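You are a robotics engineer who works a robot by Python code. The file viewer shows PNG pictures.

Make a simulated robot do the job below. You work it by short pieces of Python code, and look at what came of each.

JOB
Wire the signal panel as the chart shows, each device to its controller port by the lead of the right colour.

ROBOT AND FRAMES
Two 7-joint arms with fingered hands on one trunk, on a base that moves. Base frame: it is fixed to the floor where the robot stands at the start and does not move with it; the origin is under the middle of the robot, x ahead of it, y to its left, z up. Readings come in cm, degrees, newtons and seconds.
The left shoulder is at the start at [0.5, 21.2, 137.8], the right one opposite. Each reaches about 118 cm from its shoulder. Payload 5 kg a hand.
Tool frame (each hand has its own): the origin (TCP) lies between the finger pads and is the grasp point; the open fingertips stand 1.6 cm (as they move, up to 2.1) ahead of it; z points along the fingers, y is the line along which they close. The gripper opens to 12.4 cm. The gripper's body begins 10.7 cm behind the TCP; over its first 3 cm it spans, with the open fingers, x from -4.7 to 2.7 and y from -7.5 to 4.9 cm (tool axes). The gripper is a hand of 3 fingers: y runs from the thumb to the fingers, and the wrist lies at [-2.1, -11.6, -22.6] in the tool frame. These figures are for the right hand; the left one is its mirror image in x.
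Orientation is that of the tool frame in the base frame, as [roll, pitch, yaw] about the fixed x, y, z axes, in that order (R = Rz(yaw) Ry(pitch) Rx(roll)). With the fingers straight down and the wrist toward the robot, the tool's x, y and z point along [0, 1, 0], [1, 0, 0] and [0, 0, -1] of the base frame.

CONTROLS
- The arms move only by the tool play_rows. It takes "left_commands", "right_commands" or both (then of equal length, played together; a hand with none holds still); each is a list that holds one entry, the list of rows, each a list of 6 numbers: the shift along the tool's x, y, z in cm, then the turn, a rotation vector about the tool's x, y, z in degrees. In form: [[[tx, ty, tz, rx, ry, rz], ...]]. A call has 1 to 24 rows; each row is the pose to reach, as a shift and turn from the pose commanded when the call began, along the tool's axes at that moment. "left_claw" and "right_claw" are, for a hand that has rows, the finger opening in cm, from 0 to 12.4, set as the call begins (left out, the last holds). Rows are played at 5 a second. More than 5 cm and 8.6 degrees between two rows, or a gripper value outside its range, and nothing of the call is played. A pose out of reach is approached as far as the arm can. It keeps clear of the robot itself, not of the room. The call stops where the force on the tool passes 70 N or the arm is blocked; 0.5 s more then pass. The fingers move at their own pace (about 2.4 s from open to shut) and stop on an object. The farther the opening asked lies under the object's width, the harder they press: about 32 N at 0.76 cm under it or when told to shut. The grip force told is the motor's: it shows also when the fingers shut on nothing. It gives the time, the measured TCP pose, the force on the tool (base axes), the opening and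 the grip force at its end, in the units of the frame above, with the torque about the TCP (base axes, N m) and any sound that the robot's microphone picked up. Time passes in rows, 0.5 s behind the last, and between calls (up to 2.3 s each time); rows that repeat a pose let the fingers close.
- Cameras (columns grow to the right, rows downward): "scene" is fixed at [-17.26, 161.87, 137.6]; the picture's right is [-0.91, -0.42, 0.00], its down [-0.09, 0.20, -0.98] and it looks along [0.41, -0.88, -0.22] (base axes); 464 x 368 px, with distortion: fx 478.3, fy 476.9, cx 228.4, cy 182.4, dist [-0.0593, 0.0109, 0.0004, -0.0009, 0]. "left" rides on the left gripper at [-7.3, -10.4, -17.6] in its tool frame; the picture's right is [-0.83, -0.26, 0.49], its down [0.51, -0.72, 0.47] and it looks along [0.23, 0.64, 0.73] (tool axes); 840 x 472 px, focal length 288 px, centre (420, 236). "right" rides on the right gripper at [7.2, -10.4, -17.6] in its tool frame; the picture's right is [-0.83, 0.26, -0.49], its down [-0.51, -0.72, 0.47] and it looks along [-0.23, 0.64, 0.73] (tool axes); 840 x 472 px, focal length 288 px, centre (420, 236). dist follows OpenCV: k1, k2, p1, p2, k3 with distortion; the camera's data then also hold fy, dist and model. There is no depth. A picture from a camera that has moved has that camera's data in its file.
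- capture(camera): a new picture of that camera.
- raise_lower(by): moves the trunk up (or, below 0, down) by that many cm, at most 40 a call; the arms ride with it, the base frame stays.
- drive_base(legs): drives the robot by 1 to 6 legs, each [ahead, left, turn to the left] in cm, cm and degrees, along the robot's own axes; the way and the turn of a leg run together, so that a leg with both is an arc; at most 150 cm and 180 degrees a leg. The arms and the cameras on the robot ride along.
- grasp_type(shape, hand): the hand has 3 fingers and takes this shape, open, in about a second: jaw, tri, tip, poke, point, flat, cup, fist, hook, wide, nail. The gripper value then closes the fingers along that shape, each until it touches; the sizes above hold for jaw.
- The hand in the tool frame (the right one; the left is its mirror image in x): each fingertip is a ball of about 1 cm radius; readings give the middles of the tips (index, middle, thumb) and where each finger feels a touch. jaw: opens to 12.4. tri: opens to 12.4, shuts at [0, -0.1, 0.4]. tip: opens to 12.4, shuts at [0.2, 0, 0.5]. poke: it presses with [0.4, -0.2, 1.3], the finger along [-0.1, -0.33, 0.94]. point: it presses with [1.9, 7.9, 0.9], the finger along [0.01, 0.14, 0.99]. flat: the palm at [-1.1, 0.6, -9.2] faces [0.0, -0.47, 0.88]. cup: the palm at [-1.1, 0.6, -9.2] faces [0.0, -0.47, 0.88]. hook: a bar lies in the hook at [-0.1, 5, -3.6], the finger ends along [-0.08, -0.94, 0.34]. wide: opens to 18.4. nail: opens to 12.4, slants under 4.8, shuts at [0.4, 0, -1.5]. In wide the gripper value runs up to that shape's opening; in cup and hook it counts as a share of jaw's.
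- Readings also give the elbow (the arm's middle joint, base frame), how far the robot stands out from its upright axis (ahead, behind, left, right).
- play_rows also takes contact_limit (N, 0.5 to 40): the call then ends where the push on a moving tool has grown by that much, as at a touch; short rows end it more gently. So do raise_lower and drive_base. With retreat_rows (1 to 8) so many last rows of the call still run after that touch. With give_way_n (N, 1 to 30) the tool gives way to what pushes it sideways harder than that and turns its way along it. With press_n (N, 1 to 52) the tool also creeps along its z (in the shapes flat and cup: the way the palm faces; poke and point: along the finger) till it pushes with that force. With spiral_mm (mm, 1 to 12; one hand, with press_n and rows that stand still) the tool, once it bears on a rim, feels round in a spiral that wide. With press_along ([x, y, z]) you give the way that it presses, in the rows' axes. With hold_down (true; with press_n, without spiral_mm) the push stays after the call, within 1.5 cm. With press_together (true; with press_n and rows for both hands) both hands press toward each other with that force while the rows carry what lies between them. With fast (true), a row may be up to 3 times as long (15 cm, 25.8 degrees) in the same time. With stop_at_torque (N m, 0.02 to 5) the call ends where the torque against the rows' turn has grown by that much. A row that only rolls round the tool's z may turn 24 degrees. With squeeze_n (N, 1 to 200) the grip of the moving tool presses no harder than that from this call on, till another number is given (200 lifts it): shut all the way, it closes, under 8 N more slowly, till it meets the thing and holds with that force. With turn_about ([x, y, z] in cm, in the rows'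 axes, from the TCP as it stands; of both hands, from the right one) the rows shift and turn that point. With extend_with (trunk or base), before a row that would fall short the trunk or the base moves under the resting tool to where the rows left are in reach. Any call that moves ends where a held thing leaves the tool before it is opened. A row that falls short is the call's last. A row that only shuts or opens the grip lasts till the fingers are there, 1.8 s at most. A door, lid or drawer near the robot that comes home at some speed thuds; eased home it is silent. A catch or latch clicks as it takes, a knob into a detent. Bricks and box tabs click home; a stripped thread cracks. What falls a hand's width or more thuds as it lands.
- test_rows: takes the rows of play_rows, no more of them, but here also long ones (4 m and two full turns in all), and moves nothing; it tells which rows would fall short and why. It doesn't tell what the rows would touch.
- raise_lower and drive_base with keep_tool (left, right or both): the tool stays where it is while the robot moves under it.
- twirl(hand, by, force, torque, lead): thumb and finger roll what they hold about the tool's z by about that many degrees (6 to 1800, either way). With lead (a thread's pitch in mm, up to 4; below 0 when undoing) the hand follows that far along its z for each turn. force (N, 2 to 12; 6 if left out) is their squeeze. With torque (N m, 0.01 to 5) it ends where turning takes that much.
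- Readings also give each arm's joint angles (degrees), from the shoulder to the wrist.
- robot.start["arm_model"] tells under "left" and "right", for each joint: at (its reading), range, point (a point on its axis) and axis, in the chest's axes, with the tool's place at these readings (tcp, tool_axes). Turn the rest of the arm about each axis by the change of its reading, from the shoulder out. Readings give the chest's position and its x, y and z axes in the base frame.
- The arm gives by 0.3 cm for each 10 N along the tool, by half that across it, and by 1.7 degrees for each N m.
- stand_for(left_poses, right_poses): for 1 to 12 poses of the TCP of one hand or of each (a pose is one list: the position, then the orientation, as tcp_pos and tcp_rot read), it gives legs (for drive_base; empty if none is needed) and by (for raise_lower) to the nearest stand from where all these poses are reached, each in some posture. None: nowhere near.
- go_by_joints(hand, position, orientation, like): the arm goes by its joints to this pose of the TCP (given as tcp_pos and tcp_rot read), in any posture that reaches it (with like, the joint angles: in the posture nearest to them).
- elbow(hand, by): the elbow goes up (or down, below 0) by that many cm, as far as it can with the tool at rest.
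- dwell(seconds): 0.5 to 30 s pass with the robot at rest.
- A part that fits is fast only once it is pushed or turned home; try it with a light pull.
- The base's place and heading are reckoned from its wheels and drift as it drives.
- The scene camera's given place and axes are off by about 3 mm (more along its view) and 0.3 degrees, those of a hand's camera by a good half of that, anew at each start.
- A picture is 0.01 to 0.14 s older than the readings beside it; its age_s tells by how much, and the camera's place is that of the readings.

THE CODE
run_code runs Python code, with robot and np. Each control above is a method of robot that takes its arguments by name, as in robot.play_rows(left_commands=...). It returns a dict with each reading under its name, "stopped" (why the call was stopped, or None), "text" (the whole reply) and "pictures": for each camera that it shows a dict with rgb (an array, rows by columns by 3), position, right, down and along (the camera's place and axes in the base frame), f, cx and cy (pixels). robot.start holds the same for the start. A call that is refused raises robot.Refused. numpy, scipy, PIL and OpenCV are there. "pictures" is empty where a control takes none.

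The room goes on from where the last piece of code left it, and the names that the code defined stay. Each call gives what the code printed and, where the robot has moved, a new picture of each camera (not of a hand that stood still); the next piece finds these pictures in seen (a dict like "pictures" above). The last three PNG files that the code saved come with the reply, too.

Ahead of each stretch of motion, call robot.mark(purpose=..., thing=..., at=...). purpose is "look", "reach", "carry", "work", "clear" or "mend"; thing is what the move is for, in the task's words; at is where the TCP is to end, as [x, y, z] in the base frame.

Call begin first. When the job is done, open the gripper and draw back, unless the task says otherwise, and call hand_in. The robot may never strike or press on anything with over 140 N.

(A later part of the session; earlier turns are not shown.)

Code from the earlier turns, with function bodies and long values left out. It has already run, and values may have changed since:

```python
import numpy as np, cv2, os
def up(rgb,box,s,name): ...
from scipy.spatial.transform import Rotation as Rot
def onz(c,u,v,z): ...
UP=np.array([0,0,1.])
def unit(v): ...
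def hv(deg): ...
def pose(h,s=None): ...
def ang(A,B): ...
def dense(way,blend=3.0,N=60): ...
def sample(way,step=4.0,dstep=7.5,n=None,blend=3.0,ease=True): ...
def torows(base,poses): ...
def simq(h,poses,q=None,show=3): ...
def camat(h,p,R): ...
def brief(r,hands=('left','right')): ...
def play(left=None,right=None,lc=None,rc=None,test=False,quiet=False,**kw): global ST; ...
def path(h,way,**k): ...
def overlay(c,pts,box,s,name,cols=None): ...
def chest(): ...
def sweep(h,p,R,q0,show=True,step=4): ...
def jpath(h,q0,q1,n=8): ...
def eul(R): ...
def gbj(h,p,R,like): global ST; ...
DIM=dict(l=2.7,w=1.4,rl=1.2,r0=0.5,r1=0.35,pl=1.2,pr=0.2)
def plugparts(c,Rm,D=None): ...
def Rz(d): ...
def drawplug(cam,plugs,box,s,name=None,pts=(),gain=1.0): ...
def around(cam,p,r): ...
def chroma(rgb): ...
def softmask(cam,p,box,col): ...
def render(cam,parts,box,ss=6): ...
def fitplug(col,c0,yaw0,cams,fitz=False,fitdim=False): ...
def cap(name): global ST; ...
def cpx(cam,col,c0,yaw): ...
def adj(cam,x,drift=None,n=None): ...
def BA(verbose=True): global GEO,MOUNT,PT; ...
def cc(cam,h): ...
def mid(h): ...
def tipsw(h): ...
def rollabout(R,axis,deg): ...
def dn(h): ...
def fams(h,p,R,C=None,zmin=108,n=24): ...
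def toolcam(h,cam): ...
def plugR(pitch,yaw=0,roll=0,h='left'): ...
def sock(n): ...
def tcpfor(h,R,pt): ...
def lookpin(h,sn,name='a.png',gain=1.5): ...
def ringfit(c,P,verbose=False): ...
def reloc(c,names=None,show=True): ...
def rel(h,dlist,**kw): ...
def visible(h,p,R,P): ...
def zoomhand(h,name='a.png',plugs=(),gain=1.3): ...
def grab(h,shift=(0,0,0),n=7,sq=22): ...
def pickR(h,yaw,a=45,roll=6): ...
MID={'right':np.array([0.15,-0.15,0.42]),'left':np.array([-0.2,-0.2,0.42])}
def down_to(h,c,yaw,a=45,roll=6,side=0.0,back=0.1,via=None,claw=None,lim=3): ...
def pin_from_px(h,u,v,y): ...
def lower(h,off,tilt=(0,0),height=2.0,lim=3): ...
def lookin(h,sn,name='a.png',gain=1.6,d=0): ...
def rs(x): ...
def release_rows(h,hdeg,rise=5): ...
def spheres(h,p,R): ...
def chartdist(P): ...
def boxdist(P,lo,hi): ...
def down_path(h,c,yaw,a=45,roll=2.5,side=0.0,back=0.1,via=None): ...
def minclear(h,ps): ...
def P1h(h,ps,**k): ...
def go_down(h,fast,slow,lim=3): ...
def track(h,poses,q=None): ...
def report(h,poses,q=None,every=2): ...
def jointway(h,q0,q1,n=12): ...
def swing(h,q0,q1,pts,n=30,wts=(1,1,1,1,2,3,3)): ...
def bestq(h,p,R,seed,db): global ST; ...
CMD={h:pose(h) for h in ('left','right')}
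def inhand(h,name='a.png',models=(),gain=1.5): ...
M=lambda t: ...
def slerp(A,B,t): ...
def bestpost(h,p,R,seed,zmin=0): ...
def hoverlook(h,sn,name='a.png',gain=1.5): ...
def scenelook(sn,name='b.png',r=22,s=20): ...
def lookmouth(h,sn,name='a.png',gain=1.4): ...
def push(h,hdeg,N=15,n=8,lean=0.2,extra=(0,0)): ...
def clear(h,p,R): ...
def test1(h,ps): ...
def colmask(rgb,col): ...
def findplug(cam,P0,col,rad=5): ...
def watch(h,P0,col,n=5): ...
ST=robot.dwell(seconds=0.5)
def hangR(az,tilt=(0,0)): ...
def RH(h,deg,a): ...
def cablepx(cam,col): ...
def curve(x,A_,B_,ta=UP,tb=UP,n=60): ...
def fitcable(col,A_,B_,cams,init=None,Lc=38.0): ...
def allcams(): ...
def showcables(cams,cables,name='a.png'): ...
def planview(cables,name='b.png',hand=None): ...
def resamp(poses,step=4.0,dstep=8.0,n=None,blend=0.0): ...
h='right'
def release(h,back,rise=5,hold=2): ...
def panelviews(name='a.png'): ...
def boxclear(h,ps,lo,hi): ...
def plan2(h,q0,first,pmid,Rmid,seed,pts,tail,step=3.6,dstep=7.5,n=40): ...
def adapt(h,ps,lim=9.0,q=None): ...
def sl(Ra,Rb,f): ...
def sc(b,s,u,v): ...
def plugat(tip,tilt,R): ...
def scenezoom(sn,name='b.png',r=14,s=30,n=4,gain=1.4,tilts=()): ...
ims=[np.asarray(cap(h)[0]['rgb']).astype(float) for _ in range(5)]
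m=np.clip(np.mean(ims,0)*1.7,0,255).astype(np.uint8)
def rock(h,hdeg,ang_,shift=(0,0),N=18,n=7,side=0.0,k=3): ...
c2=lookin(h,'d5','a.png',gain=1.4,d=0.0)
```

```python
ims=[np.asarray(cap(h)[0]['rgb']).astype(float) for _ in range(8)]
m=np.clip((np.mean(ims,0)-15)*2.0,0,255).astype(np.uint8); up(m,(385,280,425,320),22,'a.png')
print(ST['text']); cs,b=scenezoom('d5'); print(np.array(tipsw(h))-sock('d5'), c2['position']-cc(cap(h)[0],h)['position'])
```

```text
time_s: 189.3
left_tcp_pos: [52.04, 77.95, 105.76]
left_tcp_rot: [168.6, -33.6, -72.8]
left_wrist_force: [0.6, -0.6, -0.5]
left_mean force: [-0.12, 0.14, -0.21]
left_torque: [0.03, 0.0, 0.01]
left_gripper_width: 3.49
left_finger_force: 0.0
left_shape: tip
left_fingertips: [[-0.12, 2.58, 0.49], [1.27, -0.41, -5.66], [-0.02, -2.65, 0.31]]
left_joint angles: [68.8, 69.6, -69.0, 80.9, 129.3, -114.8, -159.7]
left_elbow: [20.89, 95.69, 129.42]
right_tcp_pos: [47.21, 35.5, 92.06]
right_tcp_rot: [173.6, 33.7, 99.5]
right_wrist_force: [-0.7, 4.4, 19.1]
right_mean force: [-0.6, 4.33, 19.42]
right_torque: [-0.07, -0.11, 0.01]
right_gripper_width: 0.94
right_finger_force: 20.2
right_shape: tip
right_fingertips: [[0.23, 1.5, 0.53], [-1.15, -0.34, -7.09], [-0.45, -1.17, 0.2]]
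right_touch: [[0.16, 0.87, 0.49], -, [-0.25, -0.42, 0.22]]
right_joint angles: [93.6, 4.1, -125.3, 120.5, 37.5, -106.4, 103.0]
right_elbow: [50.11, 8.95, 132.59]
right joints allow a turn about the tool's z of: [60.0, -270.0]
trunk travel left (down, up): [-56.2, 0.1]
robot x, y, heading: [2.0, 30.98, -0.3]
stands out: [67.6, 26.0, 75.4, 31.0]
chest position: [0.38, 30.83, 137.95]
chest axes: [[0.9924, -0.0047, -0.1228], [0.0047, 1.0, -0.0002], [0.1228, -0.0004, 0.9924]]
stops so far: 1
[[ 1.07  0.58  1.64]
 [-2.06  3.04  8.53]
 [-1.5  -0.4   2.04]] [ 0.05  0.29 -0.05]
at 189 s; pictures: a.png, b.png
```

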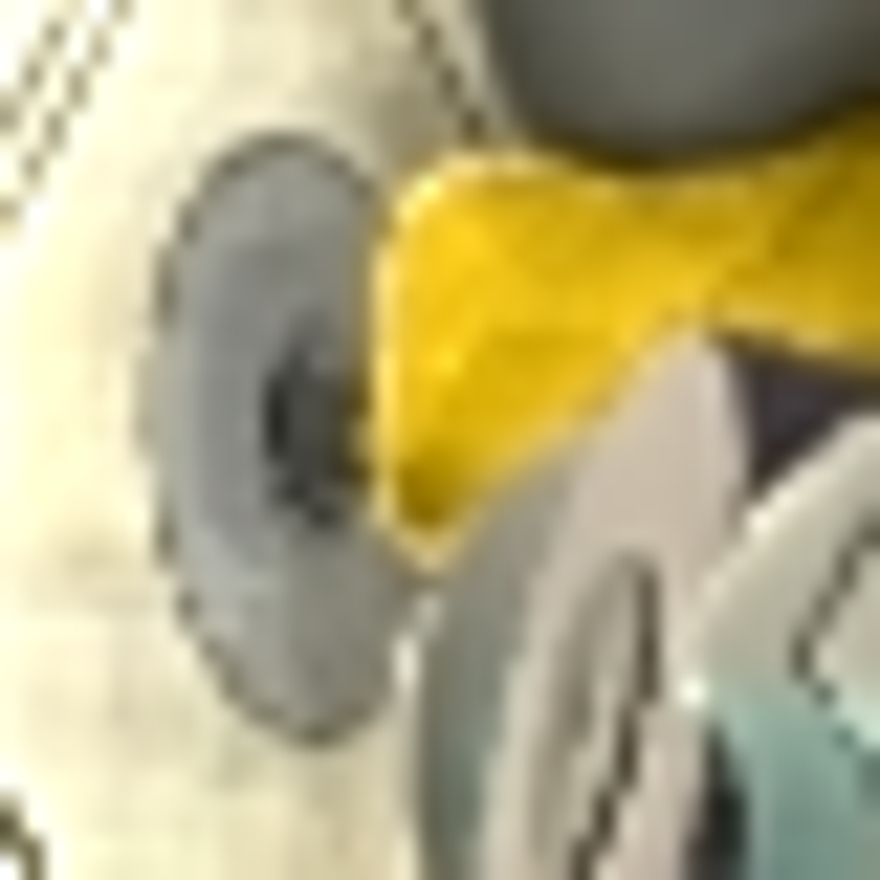

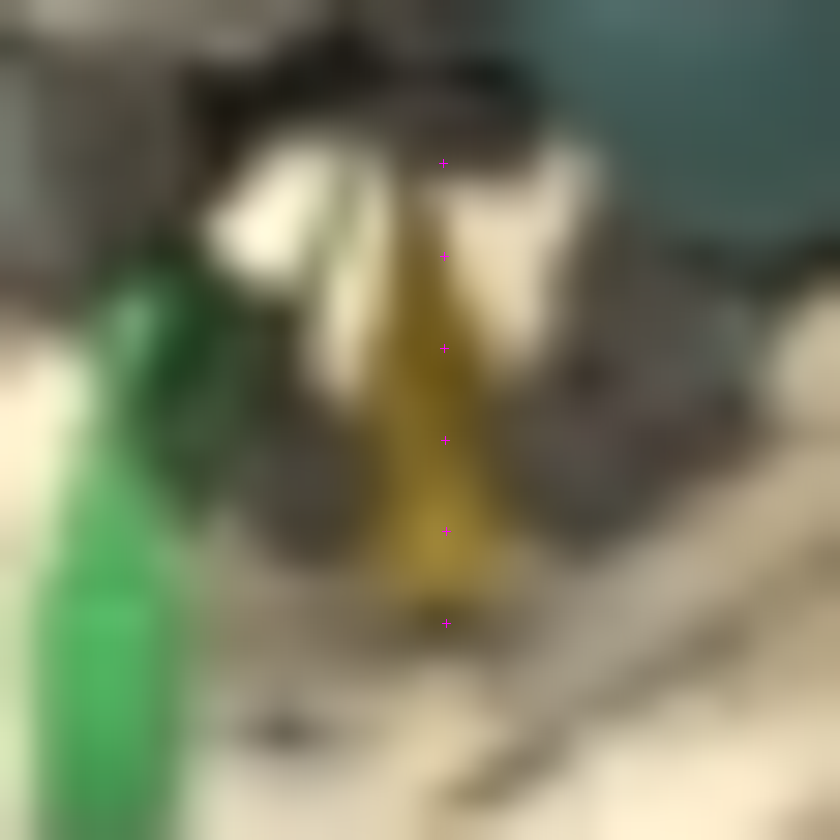

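```python
r=rock(h,102,5,shift=(0.0,-0.2),N=25,n=6)
c2=lookin(h,'d5','a.png',gain=1.4,d=0.0); print(np.array(tipsw(h))-sock('d5'))
```

```text
right err [ 0.02  0.11 -0.37] 0.31
t 190.9 stopped: None
right p [47.23, 35.39, 91.71] rot [173.7, 28.6, 99.3] F [-0.2, 5.8, 23.3] w 0.95 g 20.1 q [93.2, 7.1, -124.6, 122.2, 35.1, -103.4, 104.8] elb [49.73, 6.51, 132.4]
  | left_mean force: [-0.33, -0.1, 0.07]
  | right_mean force: [-0.4, 6.07, 23.33]
  | right_touch: [[0.05, 0.96, 0.48], -, [-0.42, -0.42, 0.15]]
  | right joints allow a turn about the tool's z of: [60.0, -270.0]
  | stops so far: 1
no snap [[0.23, 1.5, 0.53], [-1.15, -0.34, -7.09], [-0.54, -1.09, 0.21]]
[[ 1.08  0.5   1.28]
 [-1.92  2.36  8.42]
 [-1.39 -0.57  1.68]]
at 191 s; pictures: scene, right, a.png
```

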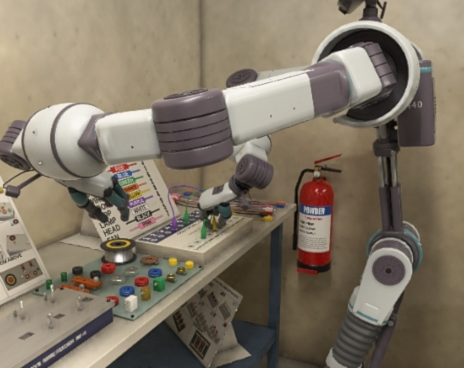

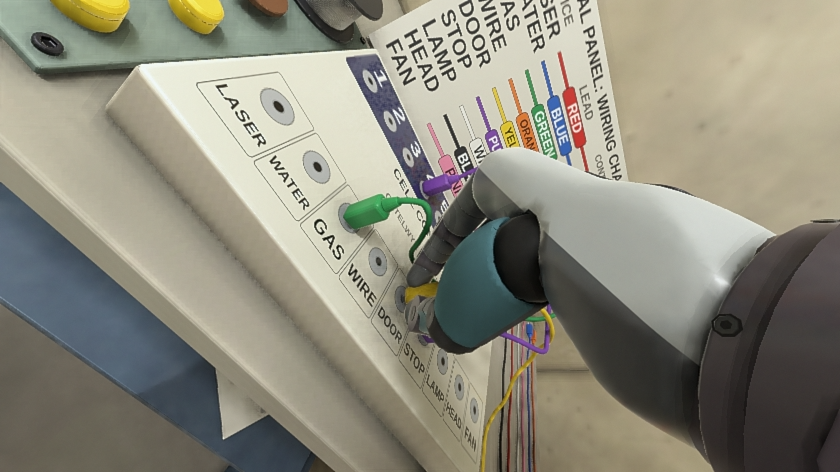

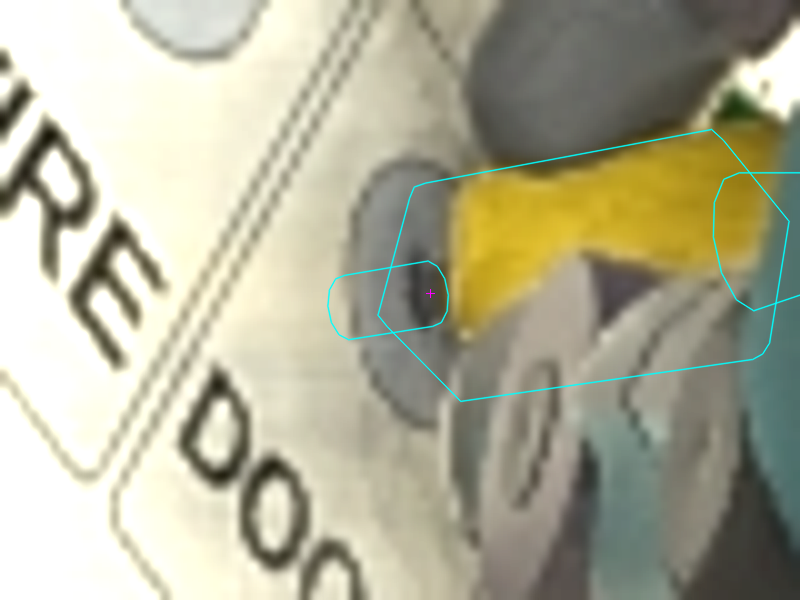

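```python
def wrench(h,n=12):
    F=[];T=[]
    for i in range(n):
        r=robot.capture(camera='scene')
        if h+'_torque' not in r: print(r.keys()); break
        F.append(r[h+'_wrist_force']); T.append(r[h+'_torque'])
    return np.array(F),np.array(T)
F_,T_=wrench(h); print(F_,T_); print(ST['right_torque'],ST['right_wrist_force'])
off=c2['position']-cc(cap(h)[0],h)['position']; print(off, sock('d5')-pose(h)[0]-off)
```

```text
dict_keys(['stopped', 'text', 'taken', 'pictures'])
[] []
[-0.09, -0.13, -0.02] [-0.2, 5.8, 23.3]
[ 0.06  0.31 -0.06] [ 0.38 -0.53 -1.65]
at 191 s; pictures: none, as the robot has not moved
```

```python
def jam(h,sn,off=(0,0,0)):
    F=np.array(ST[h+'_wrist_force']); T=np.array(ST[h+'_torque'])*100; s=sock(sn)+[0,0,-0.2]-pose(h)[0]-np.array(off)
    M=T-np.cross(s,F); print('F',F,'T',T,'top pressed toward (N cm):',np.round([-M[1],M[0]],1))
r=rock(h,102,-6,shift=(-0.15,0.22),N=15,n=7,side=-4,k=5)
c2=lookin(h,'d5','a.png',gain=1.4,d=0.0); print(np.array(tipsw(h))-sock('d5')); jam(h,'d5',off)
```

```text
right err [ 0.1  -0.11 -0.09] 0.63
t 192.8 stopped: None
right p [47.16, 35.52, 91.57] rot [169.2, 34.1, 97.2] F [-1.9, 4.2, 12.2] w 0.94 g 20.4 q [92.3, 3.1, -126.8, 120.6, 34.2, -109.6, 105.2] elb [50.09, 9.73, 131.44]
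  | left_mean force: [0.38, -0.12, 0.3]
  | right_mean force: [-0.61, 4.06, 12.52]
  | right_touch: [[0.14, 0.88, 0.51], -, [-0.22, -0.42, 0.12]]
  | right joints allow a turn about the tool's z of: [60.0, -280.0]
  | stops so far: 1
no snap [[0.23, 1.5, 0.53], [-1.15, -0.34, -7.09], [-0.54, -1.09, 0.21]]
[[ 1.04  0.61  1.24]
 [-2.53  3.04  7.93]
 [-1.45 -0.45  1.54]]
F [-1.9  4.2 12.2] T [-1. -6.  1.] top pressed toward (N cm): [ 3.8 -0.1]
at 193 s; pictures: scene, right, a.png
```

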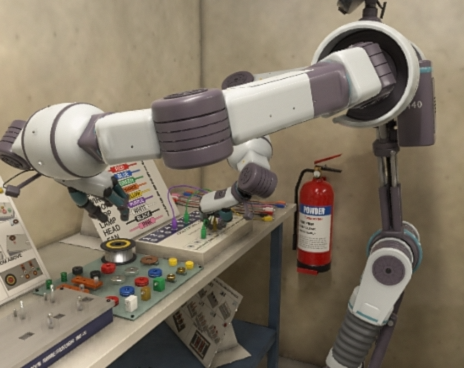

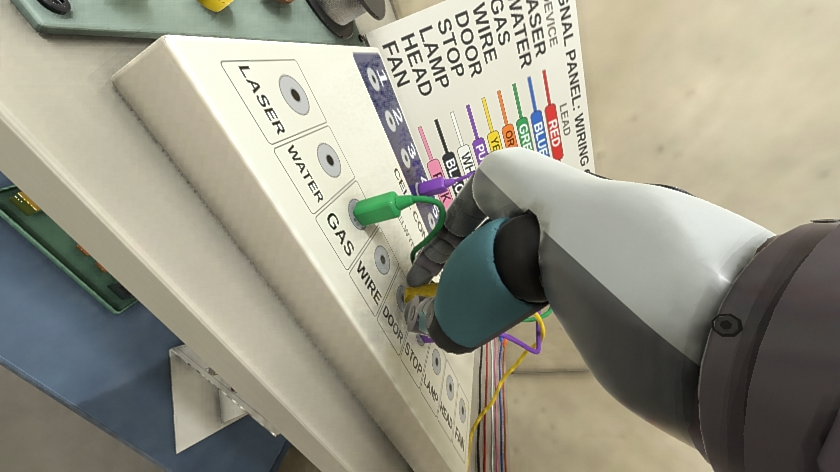

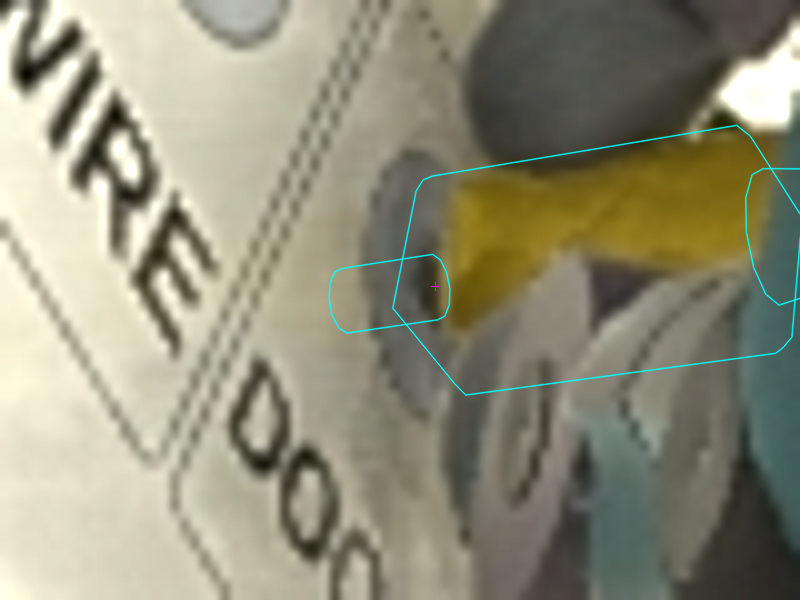

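```python
robot.mark(purpose='mend',thing='yellow lead plug in the DOOR socket',at=[47.5,35.0,92.6])
off=c2['position']-cc(cap(h)[0],h)['position']; print(off)
p,R=pose(h); F=np.array(ST[h+'_wrist_force']); CMD[h]=(p-0.035*F,R)
Rg=RH(h,110,52); mid=np.array([0.15,0.03,0.42]); pg=sock('d5')+[0,0,2.2]-off-Rg@mid
ps=[(p,R)]*3+sample([(p,R),(pg,Rg)],step=0.5,dstep=5,ease=False)+[(pg,Rg)]
print(pg,len(ps),test1(h,ps))
r=P1h(h,ps,rc=2.2)
c2=lookin(h,'d5','a.png',gain=1.4,d=0.3); print(np.array(tipsw(h))-sock('d5')+off)
```

```text
[0.19 0.25 0.07]
[47.41 35.03 92.55] 7 every row is in reach
right err [-0.17 -0.28 -0.02] 0.26
t 195.1 stopped: None
right p [47.24, 34.75, 92.53] rot [-179.8, 38.2, 110.1] F [0.8, 0.2, 0.6] w 2.19 g 0.1 q [95.5, 4.4, -125.8, 121.3, 38.9, -103.5, 94.1] elb [50.1, 9.02, 134.36]
  | right joints allow a turn about the tool's z of: [70.0, -260.0]
  | stops so far: 1
[[ 1.77  0.28  2.16]
 [-1.49  2.02  7.8 ]
 [-2.3  -1.12  2.42]]
at 195 s; pictures: scene, right, a.png
```

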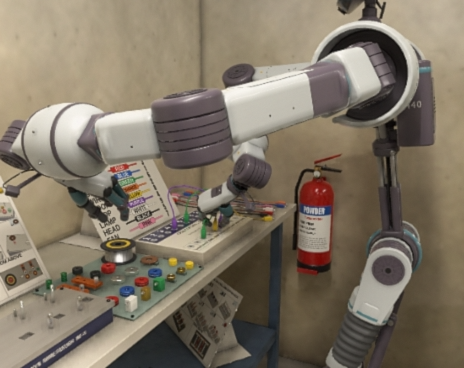

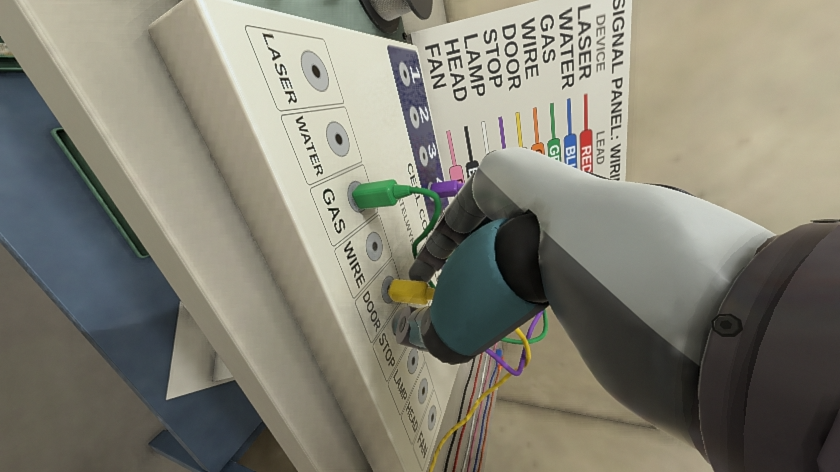

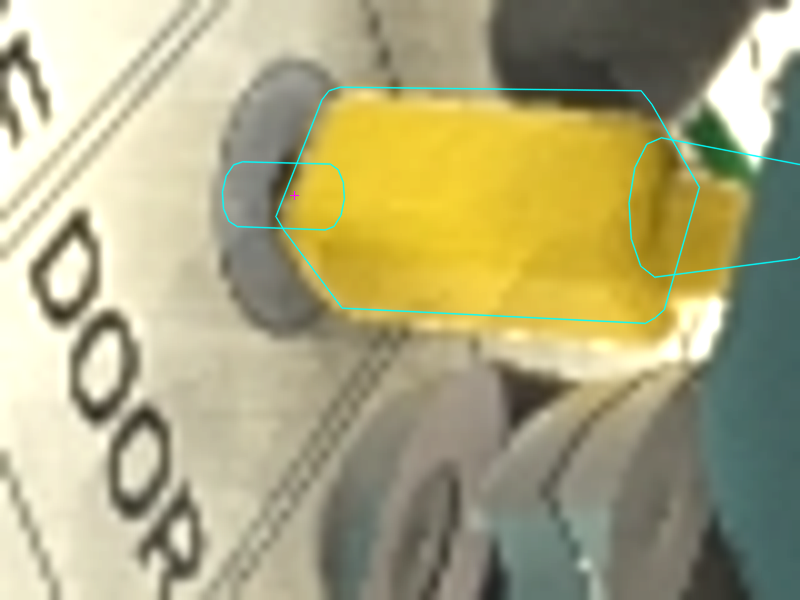

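```python
off=c2['position']-cc(cap(h)[0],h)['position']; print(off)
t=np.array(tipsw(h))-sock('d5')+off; m=(t[0]+t[2])/2; print(m)
CMD[h]=(pose(h)[0],CMD[h][1]); p,R=CMD[h]; p2=p-[m[0],m[1]+0.03,0.05]
robot.mark(purpose='work',thing='yellow lead plug into the DOOR socket',at=[float(p2[0]),float(p2[1]),92.1])
r=P1h(h,[(p2,R)]*4,rc=0,squeeze_n=20); print(r['right_fingertips']); jam(h,'d5',off)
r=push(h,110,N=17,lean=0.0,n=6); jam(h,'d5',off)
c2=lookin(h,'d5','a.png',gain=1.4,d=0.0); print(np.array(tipsw(h))-sock('d5')+off)
```

```text
[ 0.04  0.15 -0.1 ]
[-0.41 -0.52  2.12]
right err [0.06 0.17 0.13] 0.1
t 196.4 stopped: None
right p [47.71, 35.41, 92.61] rot [-179.8, 38.2, 110.0] F [0.2, 0.2, 0.4] w 0.67 g 20.4 q [95.8, 3.6, -125.9, 120.3, 39.4, -102.8, 94.1] elb [50.25, 9.49, 134.7]
  | left_mean force: [-0.14, -0.1, -0.27]
  | right_mean force: [-0.05, 0.16, 0.24]
  | right_touch: [[0.35, 0.5, 0.49], -, [0.07, -0.89, 0.33]]
  | right joints allow a turn about the tool's z of: [70.0, -260.0]
  | stops so far: 1
[[0.35, 1.07, 0.57], [-1.31, -0.52, -6.3], [-0.02, -1.71, 0.4]]
F [0.2 0.2 0.4] T [ 3. -3. -4.] top pressed toward (N cm): [2.5 2.6]
right err [ 0.16  0.32 -0.4 ] 0.35
t 198.1 stopped: None
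right p [47.81, 35.56, 92.08] rot [179.8, 38.2, 109.7] F [1.5, 3.7, 16.3] w 0.62 g 20.2 q [95.2, 3.4, -126.1, 119.8, 38.9, -102.9, 94.2] elb [50.41, 9.82, 134.23]
  | left_mean force: [-0.09, -0.06, -0.25]
  | right_mean force: [1.6, 1.46, 13.03]
  | right_touch: [[0.16, 0.45, 0.59], -, [-0.12, -0.88, 0.27]]
  | right joints allow a turn about the tool's z of: [70.0, -260.0]
  | heard: snap
  | stops so far: 1
SNAP [[0.35, 1.07, 0.57], [-1.32, -0.31, -7.11], [-0.26, -1.6, 0.34]]
F [ 1.5  3.7 16.3] T [-1. -9.  2.] top pressed toward (N cm): [ 8.6 -0.3]
[[ 1.21  0.83  1.32]
 [-1.27  3.59  8.39]
 [-1.19 -0.39  1.87]]
at 198 s; pictures: scene, right, a.png
```

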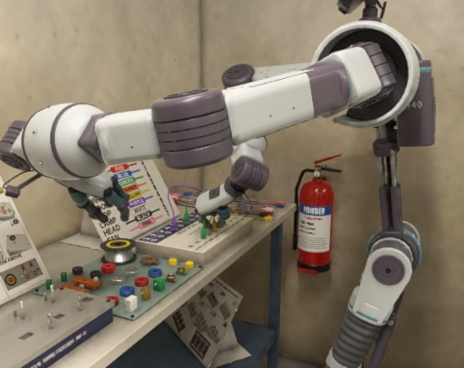

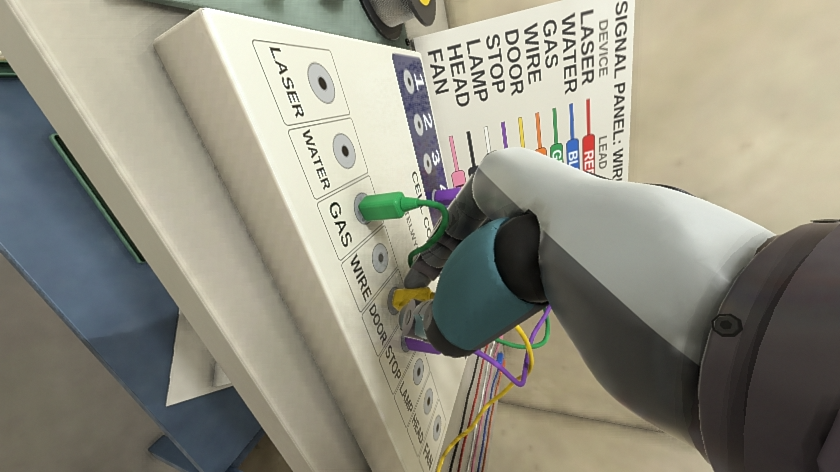

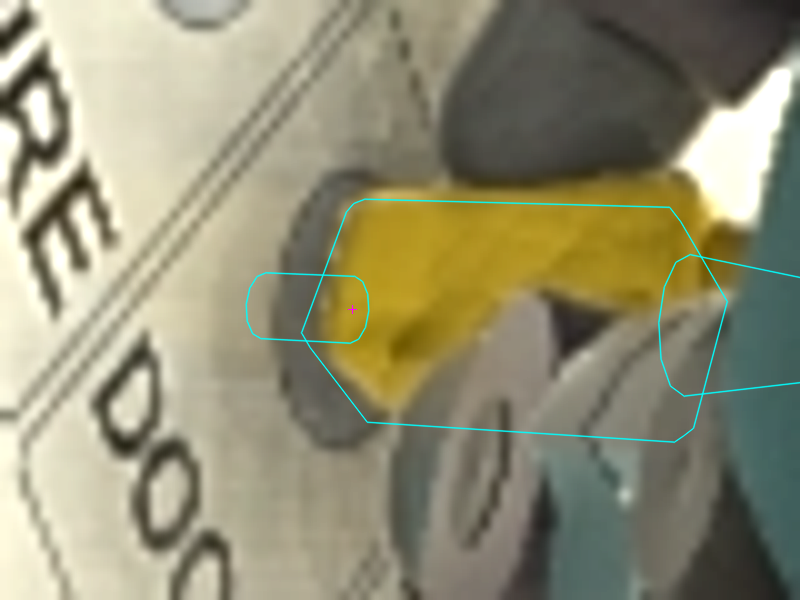

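```python
def sceneavg(n=4):
    ims=[np.asarray(cap('scene')[0]['rgb']).astype(float) for _ in range(n-1)]; cs=dict(cc(cap('scene')[0],'scene')); cs['rgb']=np.mean(ims+[np.asarray(cs['rgb']).astype(float)],0).astype(np.uint8); return cs
cs=sceneavg(); up(cs['rgb'],(190,170,300,250),10,'a.png')
uv=findplug(cs,[44,8,86.8],'yellow',rad=5); print(uv, onz(cs,*uv,86.83))
cl=cap('left')[0]; up(cl['rgb'],(280,330,440,472),6,'b.png')
```

```text
(np.float64(265.8278919051113), np.float64(217.779713866471)) [41.55  6.13 86.83]
at 198 s; pictures: a.png, b.png
```

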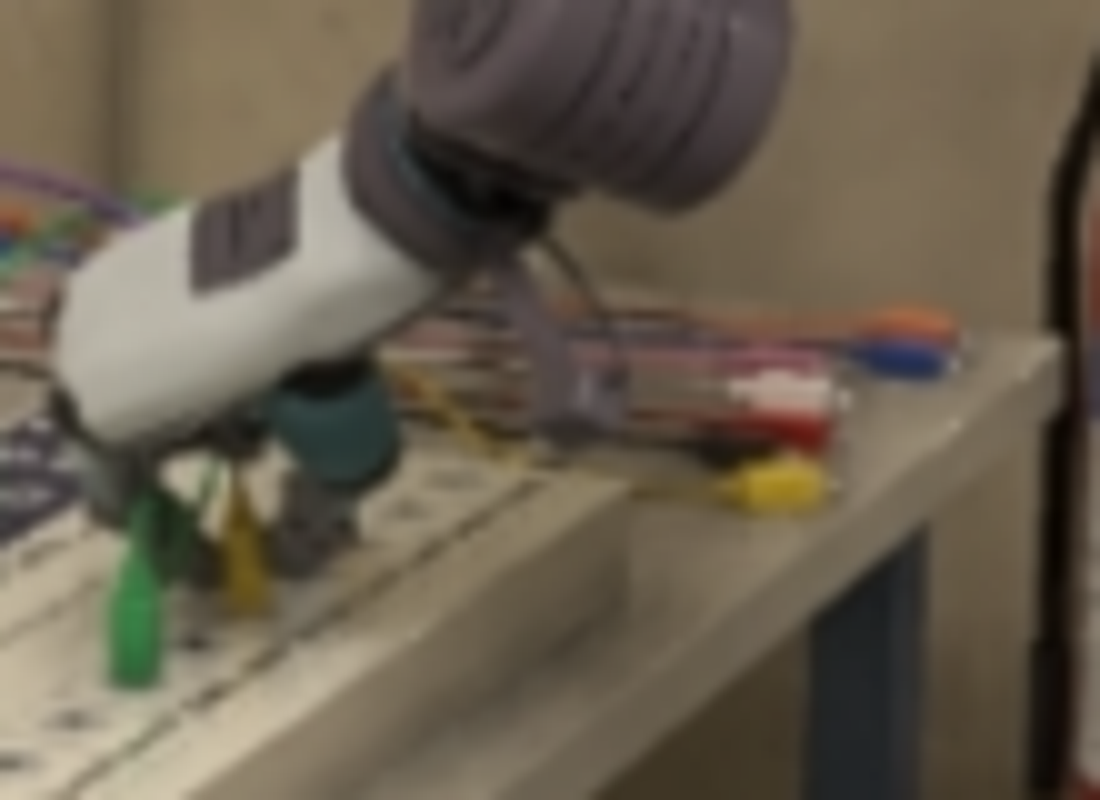

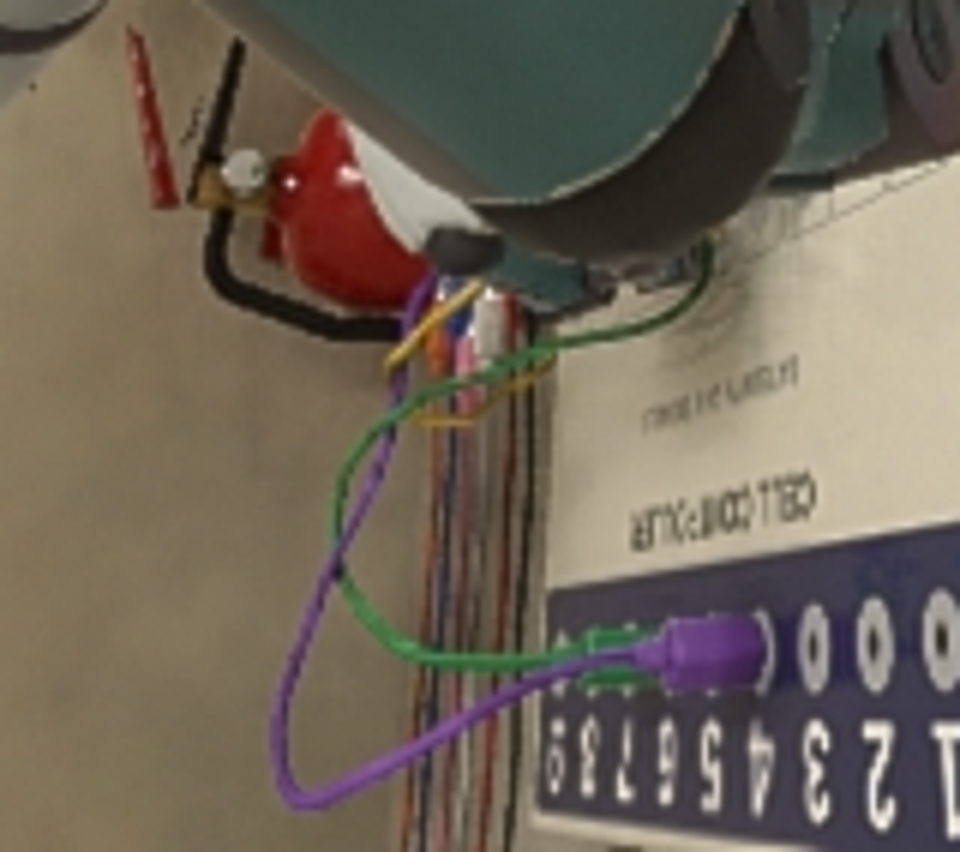

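```python
p,R=pose(h); q0=np.array(ST[h+'_joint angles'],float)
cn=np.array([42.0,6.3,86.83]); yw=205
Rn=pickR(h,yw,45,2.5); gn=np.array([cn[0],cn[1],87.3])-Rn@MID[h]; pre=gn-6*hv(yw)+0.8*hv(yw+90)+[0,0,4.5]
C,A=chest()
for q_,E_ in sweep(h,gn,Rn,np.array([90,35,-90,120,70,-100,-30.]),show=False)[::2]: print(np.round(q_),np.round(E_))
print(clear(h,gn,Rn))
p1=p+[-2.5,2.0,4.0]
way=[(p1,R),((41,27,104),sl(R,Rn,0.35)),((44,14,100),sl(R,Rn,0.8)),(pre,Rn)]
ps=sample([(p,R)]+[(np.array(a,float),b) for a,b in way],step=4,dstep=7.8,blend=3)
tr=report(h,ps); print(len(ps),boxclear(h,ps,(46,20,90),(62,43,102)))
```

```text
[ 101.   32. -147.   90.  152.  -70.  -83.] [ 44. -14. 138.]
[  97.   37. -137.   90.  143.  -74.  -77.] [ 42. -17. 135.]
[  91.   41. -127.   90.  136.  -78.  -71.] [ 40. -20. 132.]
[  84.   44. -116.   90.  129.  -83.  -67.] [ 37. -22. 128.]
[  77.   46. -105.   90.  124.  -88.  -64.] [ 35. -23. 125.]
[ 69.  47. -93.  90. 118. -93. -61.] [ 33. -23. 121.]
[ 61.  47. -82.  90. 113. -98. -58.] [ 31. -23. 118.]
[  53.   45.  -70.   90.  108. -103.  -56.] [ 29. -22. 114.]
[  46.   43.  -59.   90.  102. -109.  -54.] [ 27. -21. 110.]
{'chart': (13.8, 22), 'wall': (24.7, 22), 'panel': (2.6, 15), 'table': (-0.1, 6)}
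0 ok [47. 36. 94.] [  96.    3. -125.  121.   40. -104.   94.] dq 2 E [ 50.  10. 135.] W [ 32.  44. 113.]
2 ok [44. 35. 98.] [ 101.   10. -120.  130.   43.  -97.   88.] dq 7 E [ 50.   5. 139.] W [ 31.  40. 119.]
4 ok [ 43.  31. 101.] [ 105.   22. -119.  137.   47.  -82.   76.] dq 8 E [ 47.  -6. 143.] W [ 33.  32. 125.]
6 ok [ 41.  27. 104.] [ 110.   34. -119.  139.   57.  -66.   57.] dq 10 E [ 43. -15. 145.] W [ 36.  26. 128.]
8 ok [ 42.  24. 103.] [ 112.   43. -121.  135.   73.  -53.   31.] dq 14 E [ 39. -21. 145.] W [ 42.  20. 128.]
10 ok [ 43.  20. 102.] [ 110.   48. -122.  127.   96.  -50.   -0.] dq 16 E [ 36. -24. 144.] W [ 48.  15. 126.]
12 ok [ 43.  16. 101.] [ 104.   50. -119.  117.  114.  -58.  -26.] dq 12 E [ 35. -25. 140.] W [ 54.  11. 123.]
14 ok [45. 13. 98.] [  98.   48. -117.  105.  126.  -70.  -46.] dq 9 E [ 37. -24. 137.] W [ 61.   8. 118.]
16 ok [47.  9. 93.] [  90.   42. -116.   88.  133.  -84.  -64.] dq 9 E [ 40. -20. 132.] W [ 67.   6. 109.]
17 ok [48.  8. 92.] [  89.   40. -116.   84.  134.  -87.  -68.] dq 4 E [ 40. -19. 131.] W [ 69.   6. 107.]
{'chart': (10.2, 22, 17), 'wall': (19.0, 22, 17), 'panel': (1.8, 6, 0), 'table': (4.4, 6, 17)}
18 [-1.8, -1.4, -1.3, -1.3, -0.3, 0.8, 1.8, 1.5, 0.8, 0.0, -0.7, -1.3, -1.3, -1.3, -0.7, 0.5, 2.0, 2.7]
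at 198 s; pictures: none, as the robot has not moved
```

```python
way=[(p1,R),((40,27,105),sl(R,Rn,0.35)),((43,13,102),sl(R,Rn,0.8)),(pre,Rn)]
hold,_=release(h,110,hold=3)
ps=sample([(p,R)]+[(np.array(a,float),b) for a,b in way],step=4,dstep=7.0,blend=3)
robot.mark(purpose='clear',thing='yellow lead plug in the DOOR socket',at=[float(x) for x in p1])
r=P1h(h,hold+ps[:3],rc=2.5,quiet=True); print(r['stopped'],r['right_wrist_force'])
robot.mark(purpose='reach',thing='yellow lead, loose plug',at=[float(x) for x in gn])
r=P1h(h,ps[3:])
camB=cc(cap(h)[0],h)
uv=findplug(camB,cn,'yellow',rad=5); print(uv); c0=onz(camB,*uv,86.83)
c,yw,_=fitplug('yellow',c0,205,[camB]); c,yw,_=fitplug('yellow',c,yw,[camB]); print(c,yw)
drawplug(camB,[(c,Rz(yw))],(320,260,450,360),8,'a.png',pts=tipsw(h),gain=1.3)
```

```text
None [0.3, -0.5, 0.6]
right err [0.16 0.19 0.2 ] 0.27
t 205.1 stopped: None
right p [48.23, 8.61, 92.18] rot [-176.6, -45.2, -157.4] F [0.4, 0.1, 0.0] w 2.77 g 0.0 q [88.5, 39.7, -116.1, 83.7, 134.4, -87.5, -67.3] elb [40.2, -18.45, 130.36]
  | right joints allow a turn about the tool's z of: [230.0, -100.0]
  | stops so far: 1
(np.float64(359.09842659462083), np.float64(311.7710508997073))
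[41.14  5.47 86.83] 213.59805987474036
at 205 s; pictures: scene, right, a.png
```

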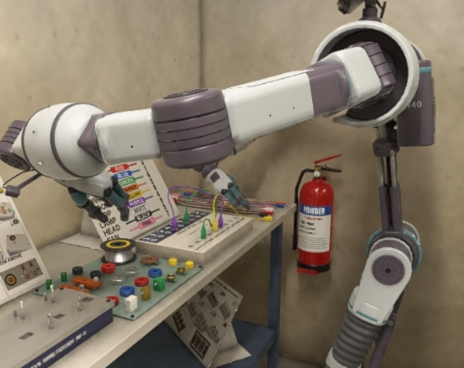

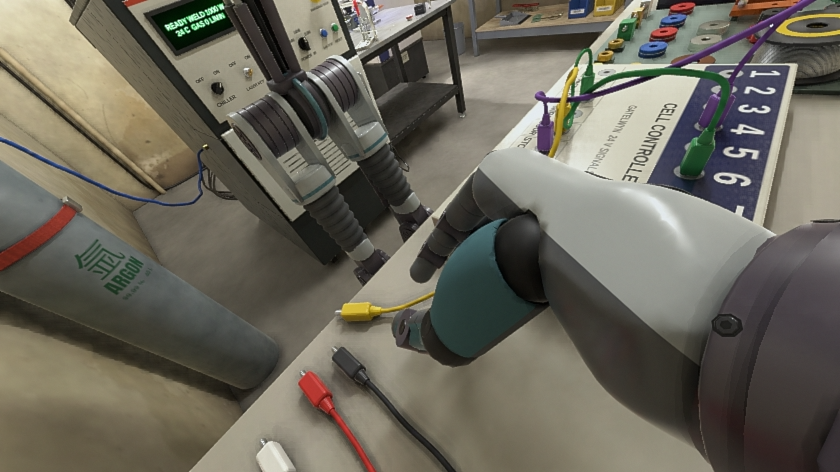

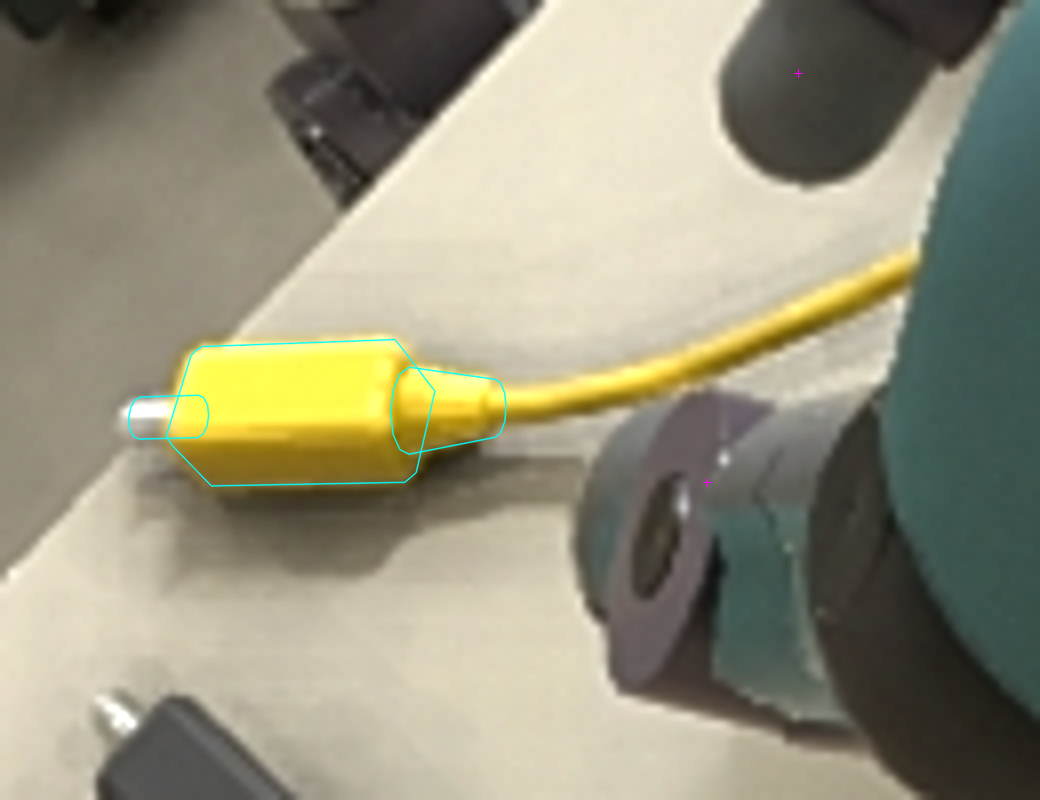

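```python
print('black',onz(camB,348.5,361.5,86.83),onz(camB,334.5,348.5,86.83),'edge',onz(camB,387.5,260,86.05),onz(camB,320,332.5,86.05))
cy=c.copy()
fast,slow=down_path(h,cy,217,back=0.35)
print(minclear(h,fast+slow),len(fast),test1(h,fast+slow))
r=P1h(h,fast,rc=2.1,quiet=True); print(r['stopped'])
cz=zoomhand(h,'a.png',[(cy,Rz(yw))]); print(np.array(tipsw(h))[[0,2]])
```

```text
black [44.1   1.82 86.83] [42.07  1.78 86.83] edge [38.82 11.82 86.05] [38.87  1.85 86.05]
{'chart': (10.4, 22, 0), 'wall': (19.9, 22, 0), 'panel': (2.2, 16, 8), 'table': (-0.5, 6, 9)} 4 every row is in reach
None
[[40.06  7.23 88.22]
 [42.69  4.15 88.45]]
at 206 s; pictures: scene, right, a.png
```

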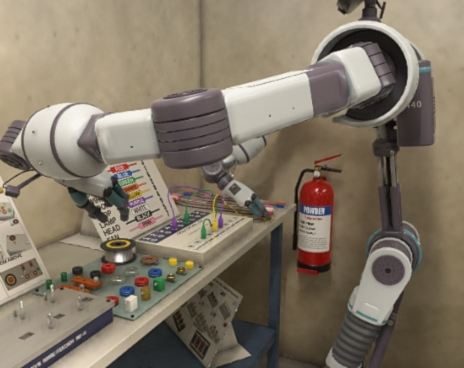

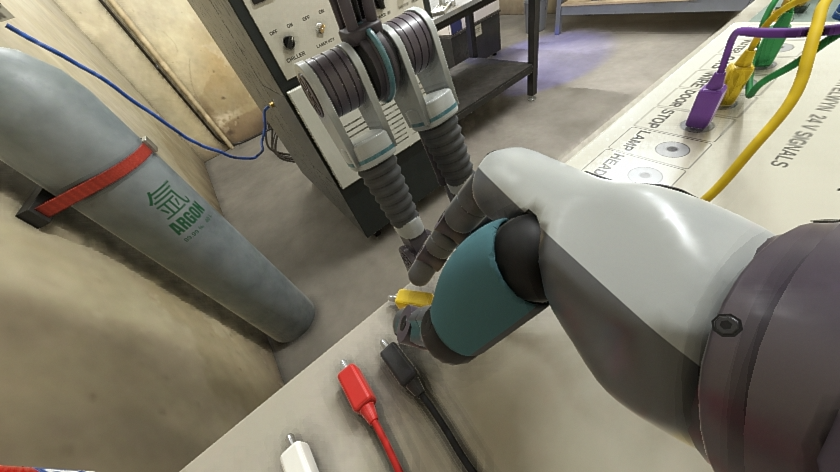

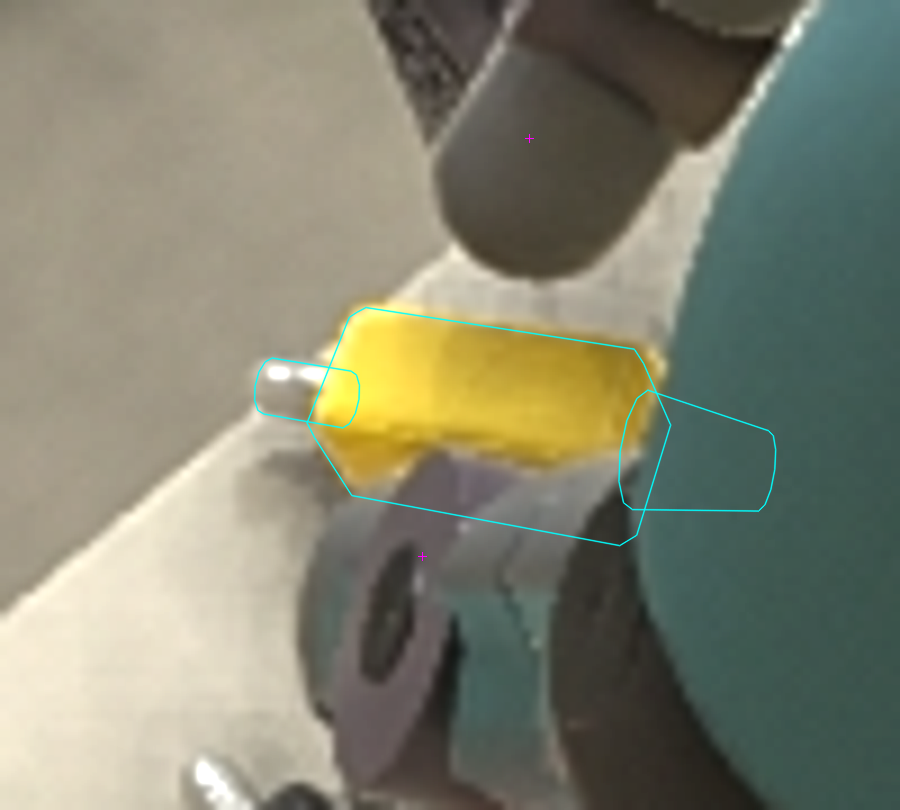

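```python
r=P1h(h,slow,contact_limit=3); CMD[h]=(pose(h)[0],slow[-1][1]); print(r['right_fingertips'],np.array(tipsw(h))[[0,2]])
cz=zoomhand(h,'a.png',[(cy,Rz(yw))])
```

```text
right err [ 0.18 -0.11  0.44] 0.17
t 207.9 stopped: stopped in row 5 (right hand): the force on the tool changed by as much as was asked; the commanded pose now lies on the row's line, as far along as the tool got
right p [41.83, 5.94, 87.57] rot [-176.4, -45.1, -145.6] F [-0.4, 0.8, 0.8] w 2.34 g 0.1 q [86.7, 40.9, -119.8, 91.2, 126.1, -86.3, -72.0] elb [39.74, -19.51, 128.91]
  | right joints allow a turn about the tool's z of: [230.0, -110.0]
  | stops so far: 1
  | stopped in row 5 (right hand): the force on the tool changed by as much as was asked; the commanded pose now lies on the row's line, as far along as the tool got
[[0.17, 1.97, 0.5], [-1.21, -0.38, -5.78], [0.01, -2.17, 0.31]] [[40.27  7.22 87.25]
 [42.96  4.06 87.45]]
at 208 s; pictures: scene, right, a.png
```

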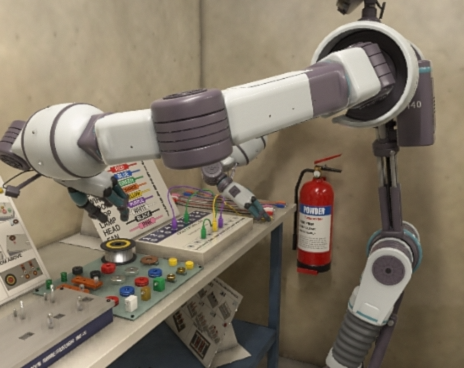

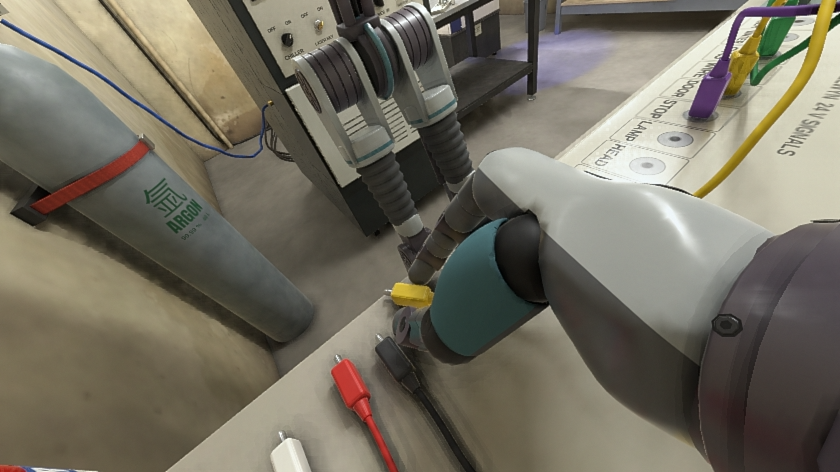

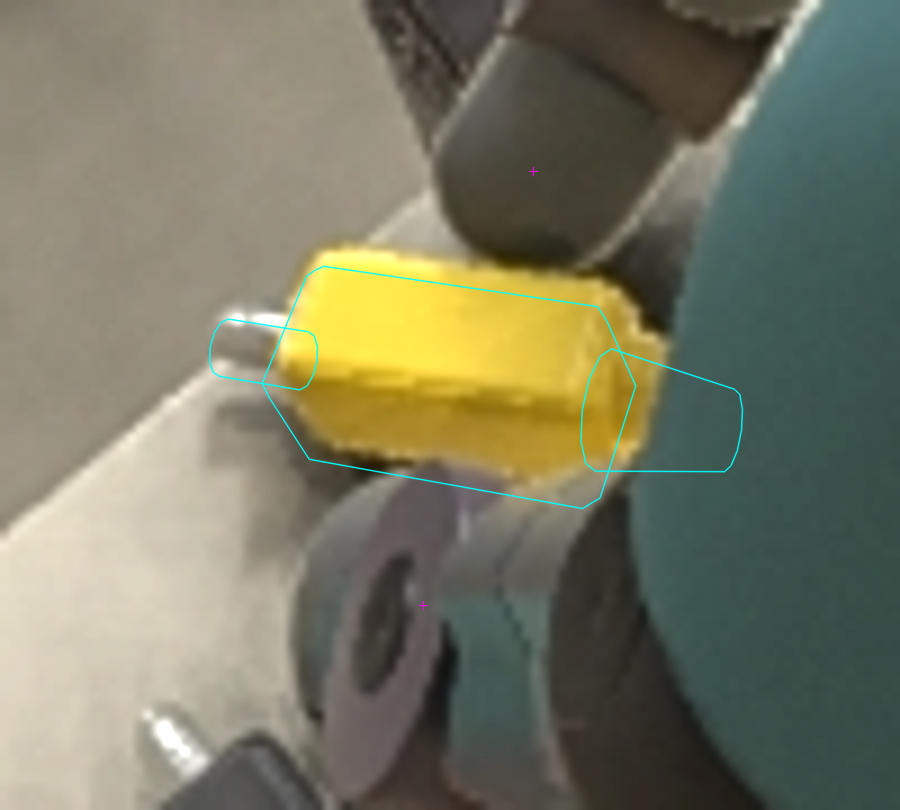

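```python
def centre(h,col,c0,yaw0,hyaw,back=0.35,cam=None):
    cam=cam or cc(cap(h)[0],h); c,y=np.array(c0),yaw0
    for _ in range(2): c,y,_d=fitplug(col,c,y,[cam])
    t=np.array(tipsw(h)); m=(t[0]+t[2])/2; d=c-back*hv(y)-m; d[2]=0; print('plug',c,y,'shift',d,'along/side',d@hv(hyaw),d@hv(hyaw+90)); return c,y,d
c,yw2,d=centre(h,'yellow',cy,yw,217,cam=cz)
assert np.linalg.norm(d)<0.5
r=grab(h,d,n=8,sq=8)
cz=zoomhand(h,'a.png',[(c,Rz(yw2))])
```

```text
plug [40.96  5.64 86.83] 214.15010629982694 shift [-0.36  0.19  0.  ] along/side 0.17496419233179492 -0.3738042488174903
right err [-0.12  0.01 -0.06] 0.19
t 210.1 stopped: None
right p [41.35, 6.14, 87.51] rot [-176.3, -45.1, -145.6] F [0.2, 0.3, 3.4] w 1.17 g 7.7 q [86.5, 41.0, -119.8, 91.7, 125.9, -86.0, -71.5] elb [39.13, -19.26, 129.01]
  | left_mean force: [-0.02, -0.23, 0.27]
  | right_mean force: [0.22, 0.07, 2.04]
  | right_touch: [[0.28, 0.69, 0.52], -, [-0.09, -0.95, 0.49]]
  | right joints allow a turn about the tool's z of: [230.0, -110.0]
  | stops so far: 1
[[0.33, 1.36, 0.48], [-1.32, -0.35, -7.15], [0.14, -1.66, 0.23]] tips [[40.08  6.88 87.34]
 [42.14  4.66 87.52]]
at 210 s; pictures: scene, right, a.png
```

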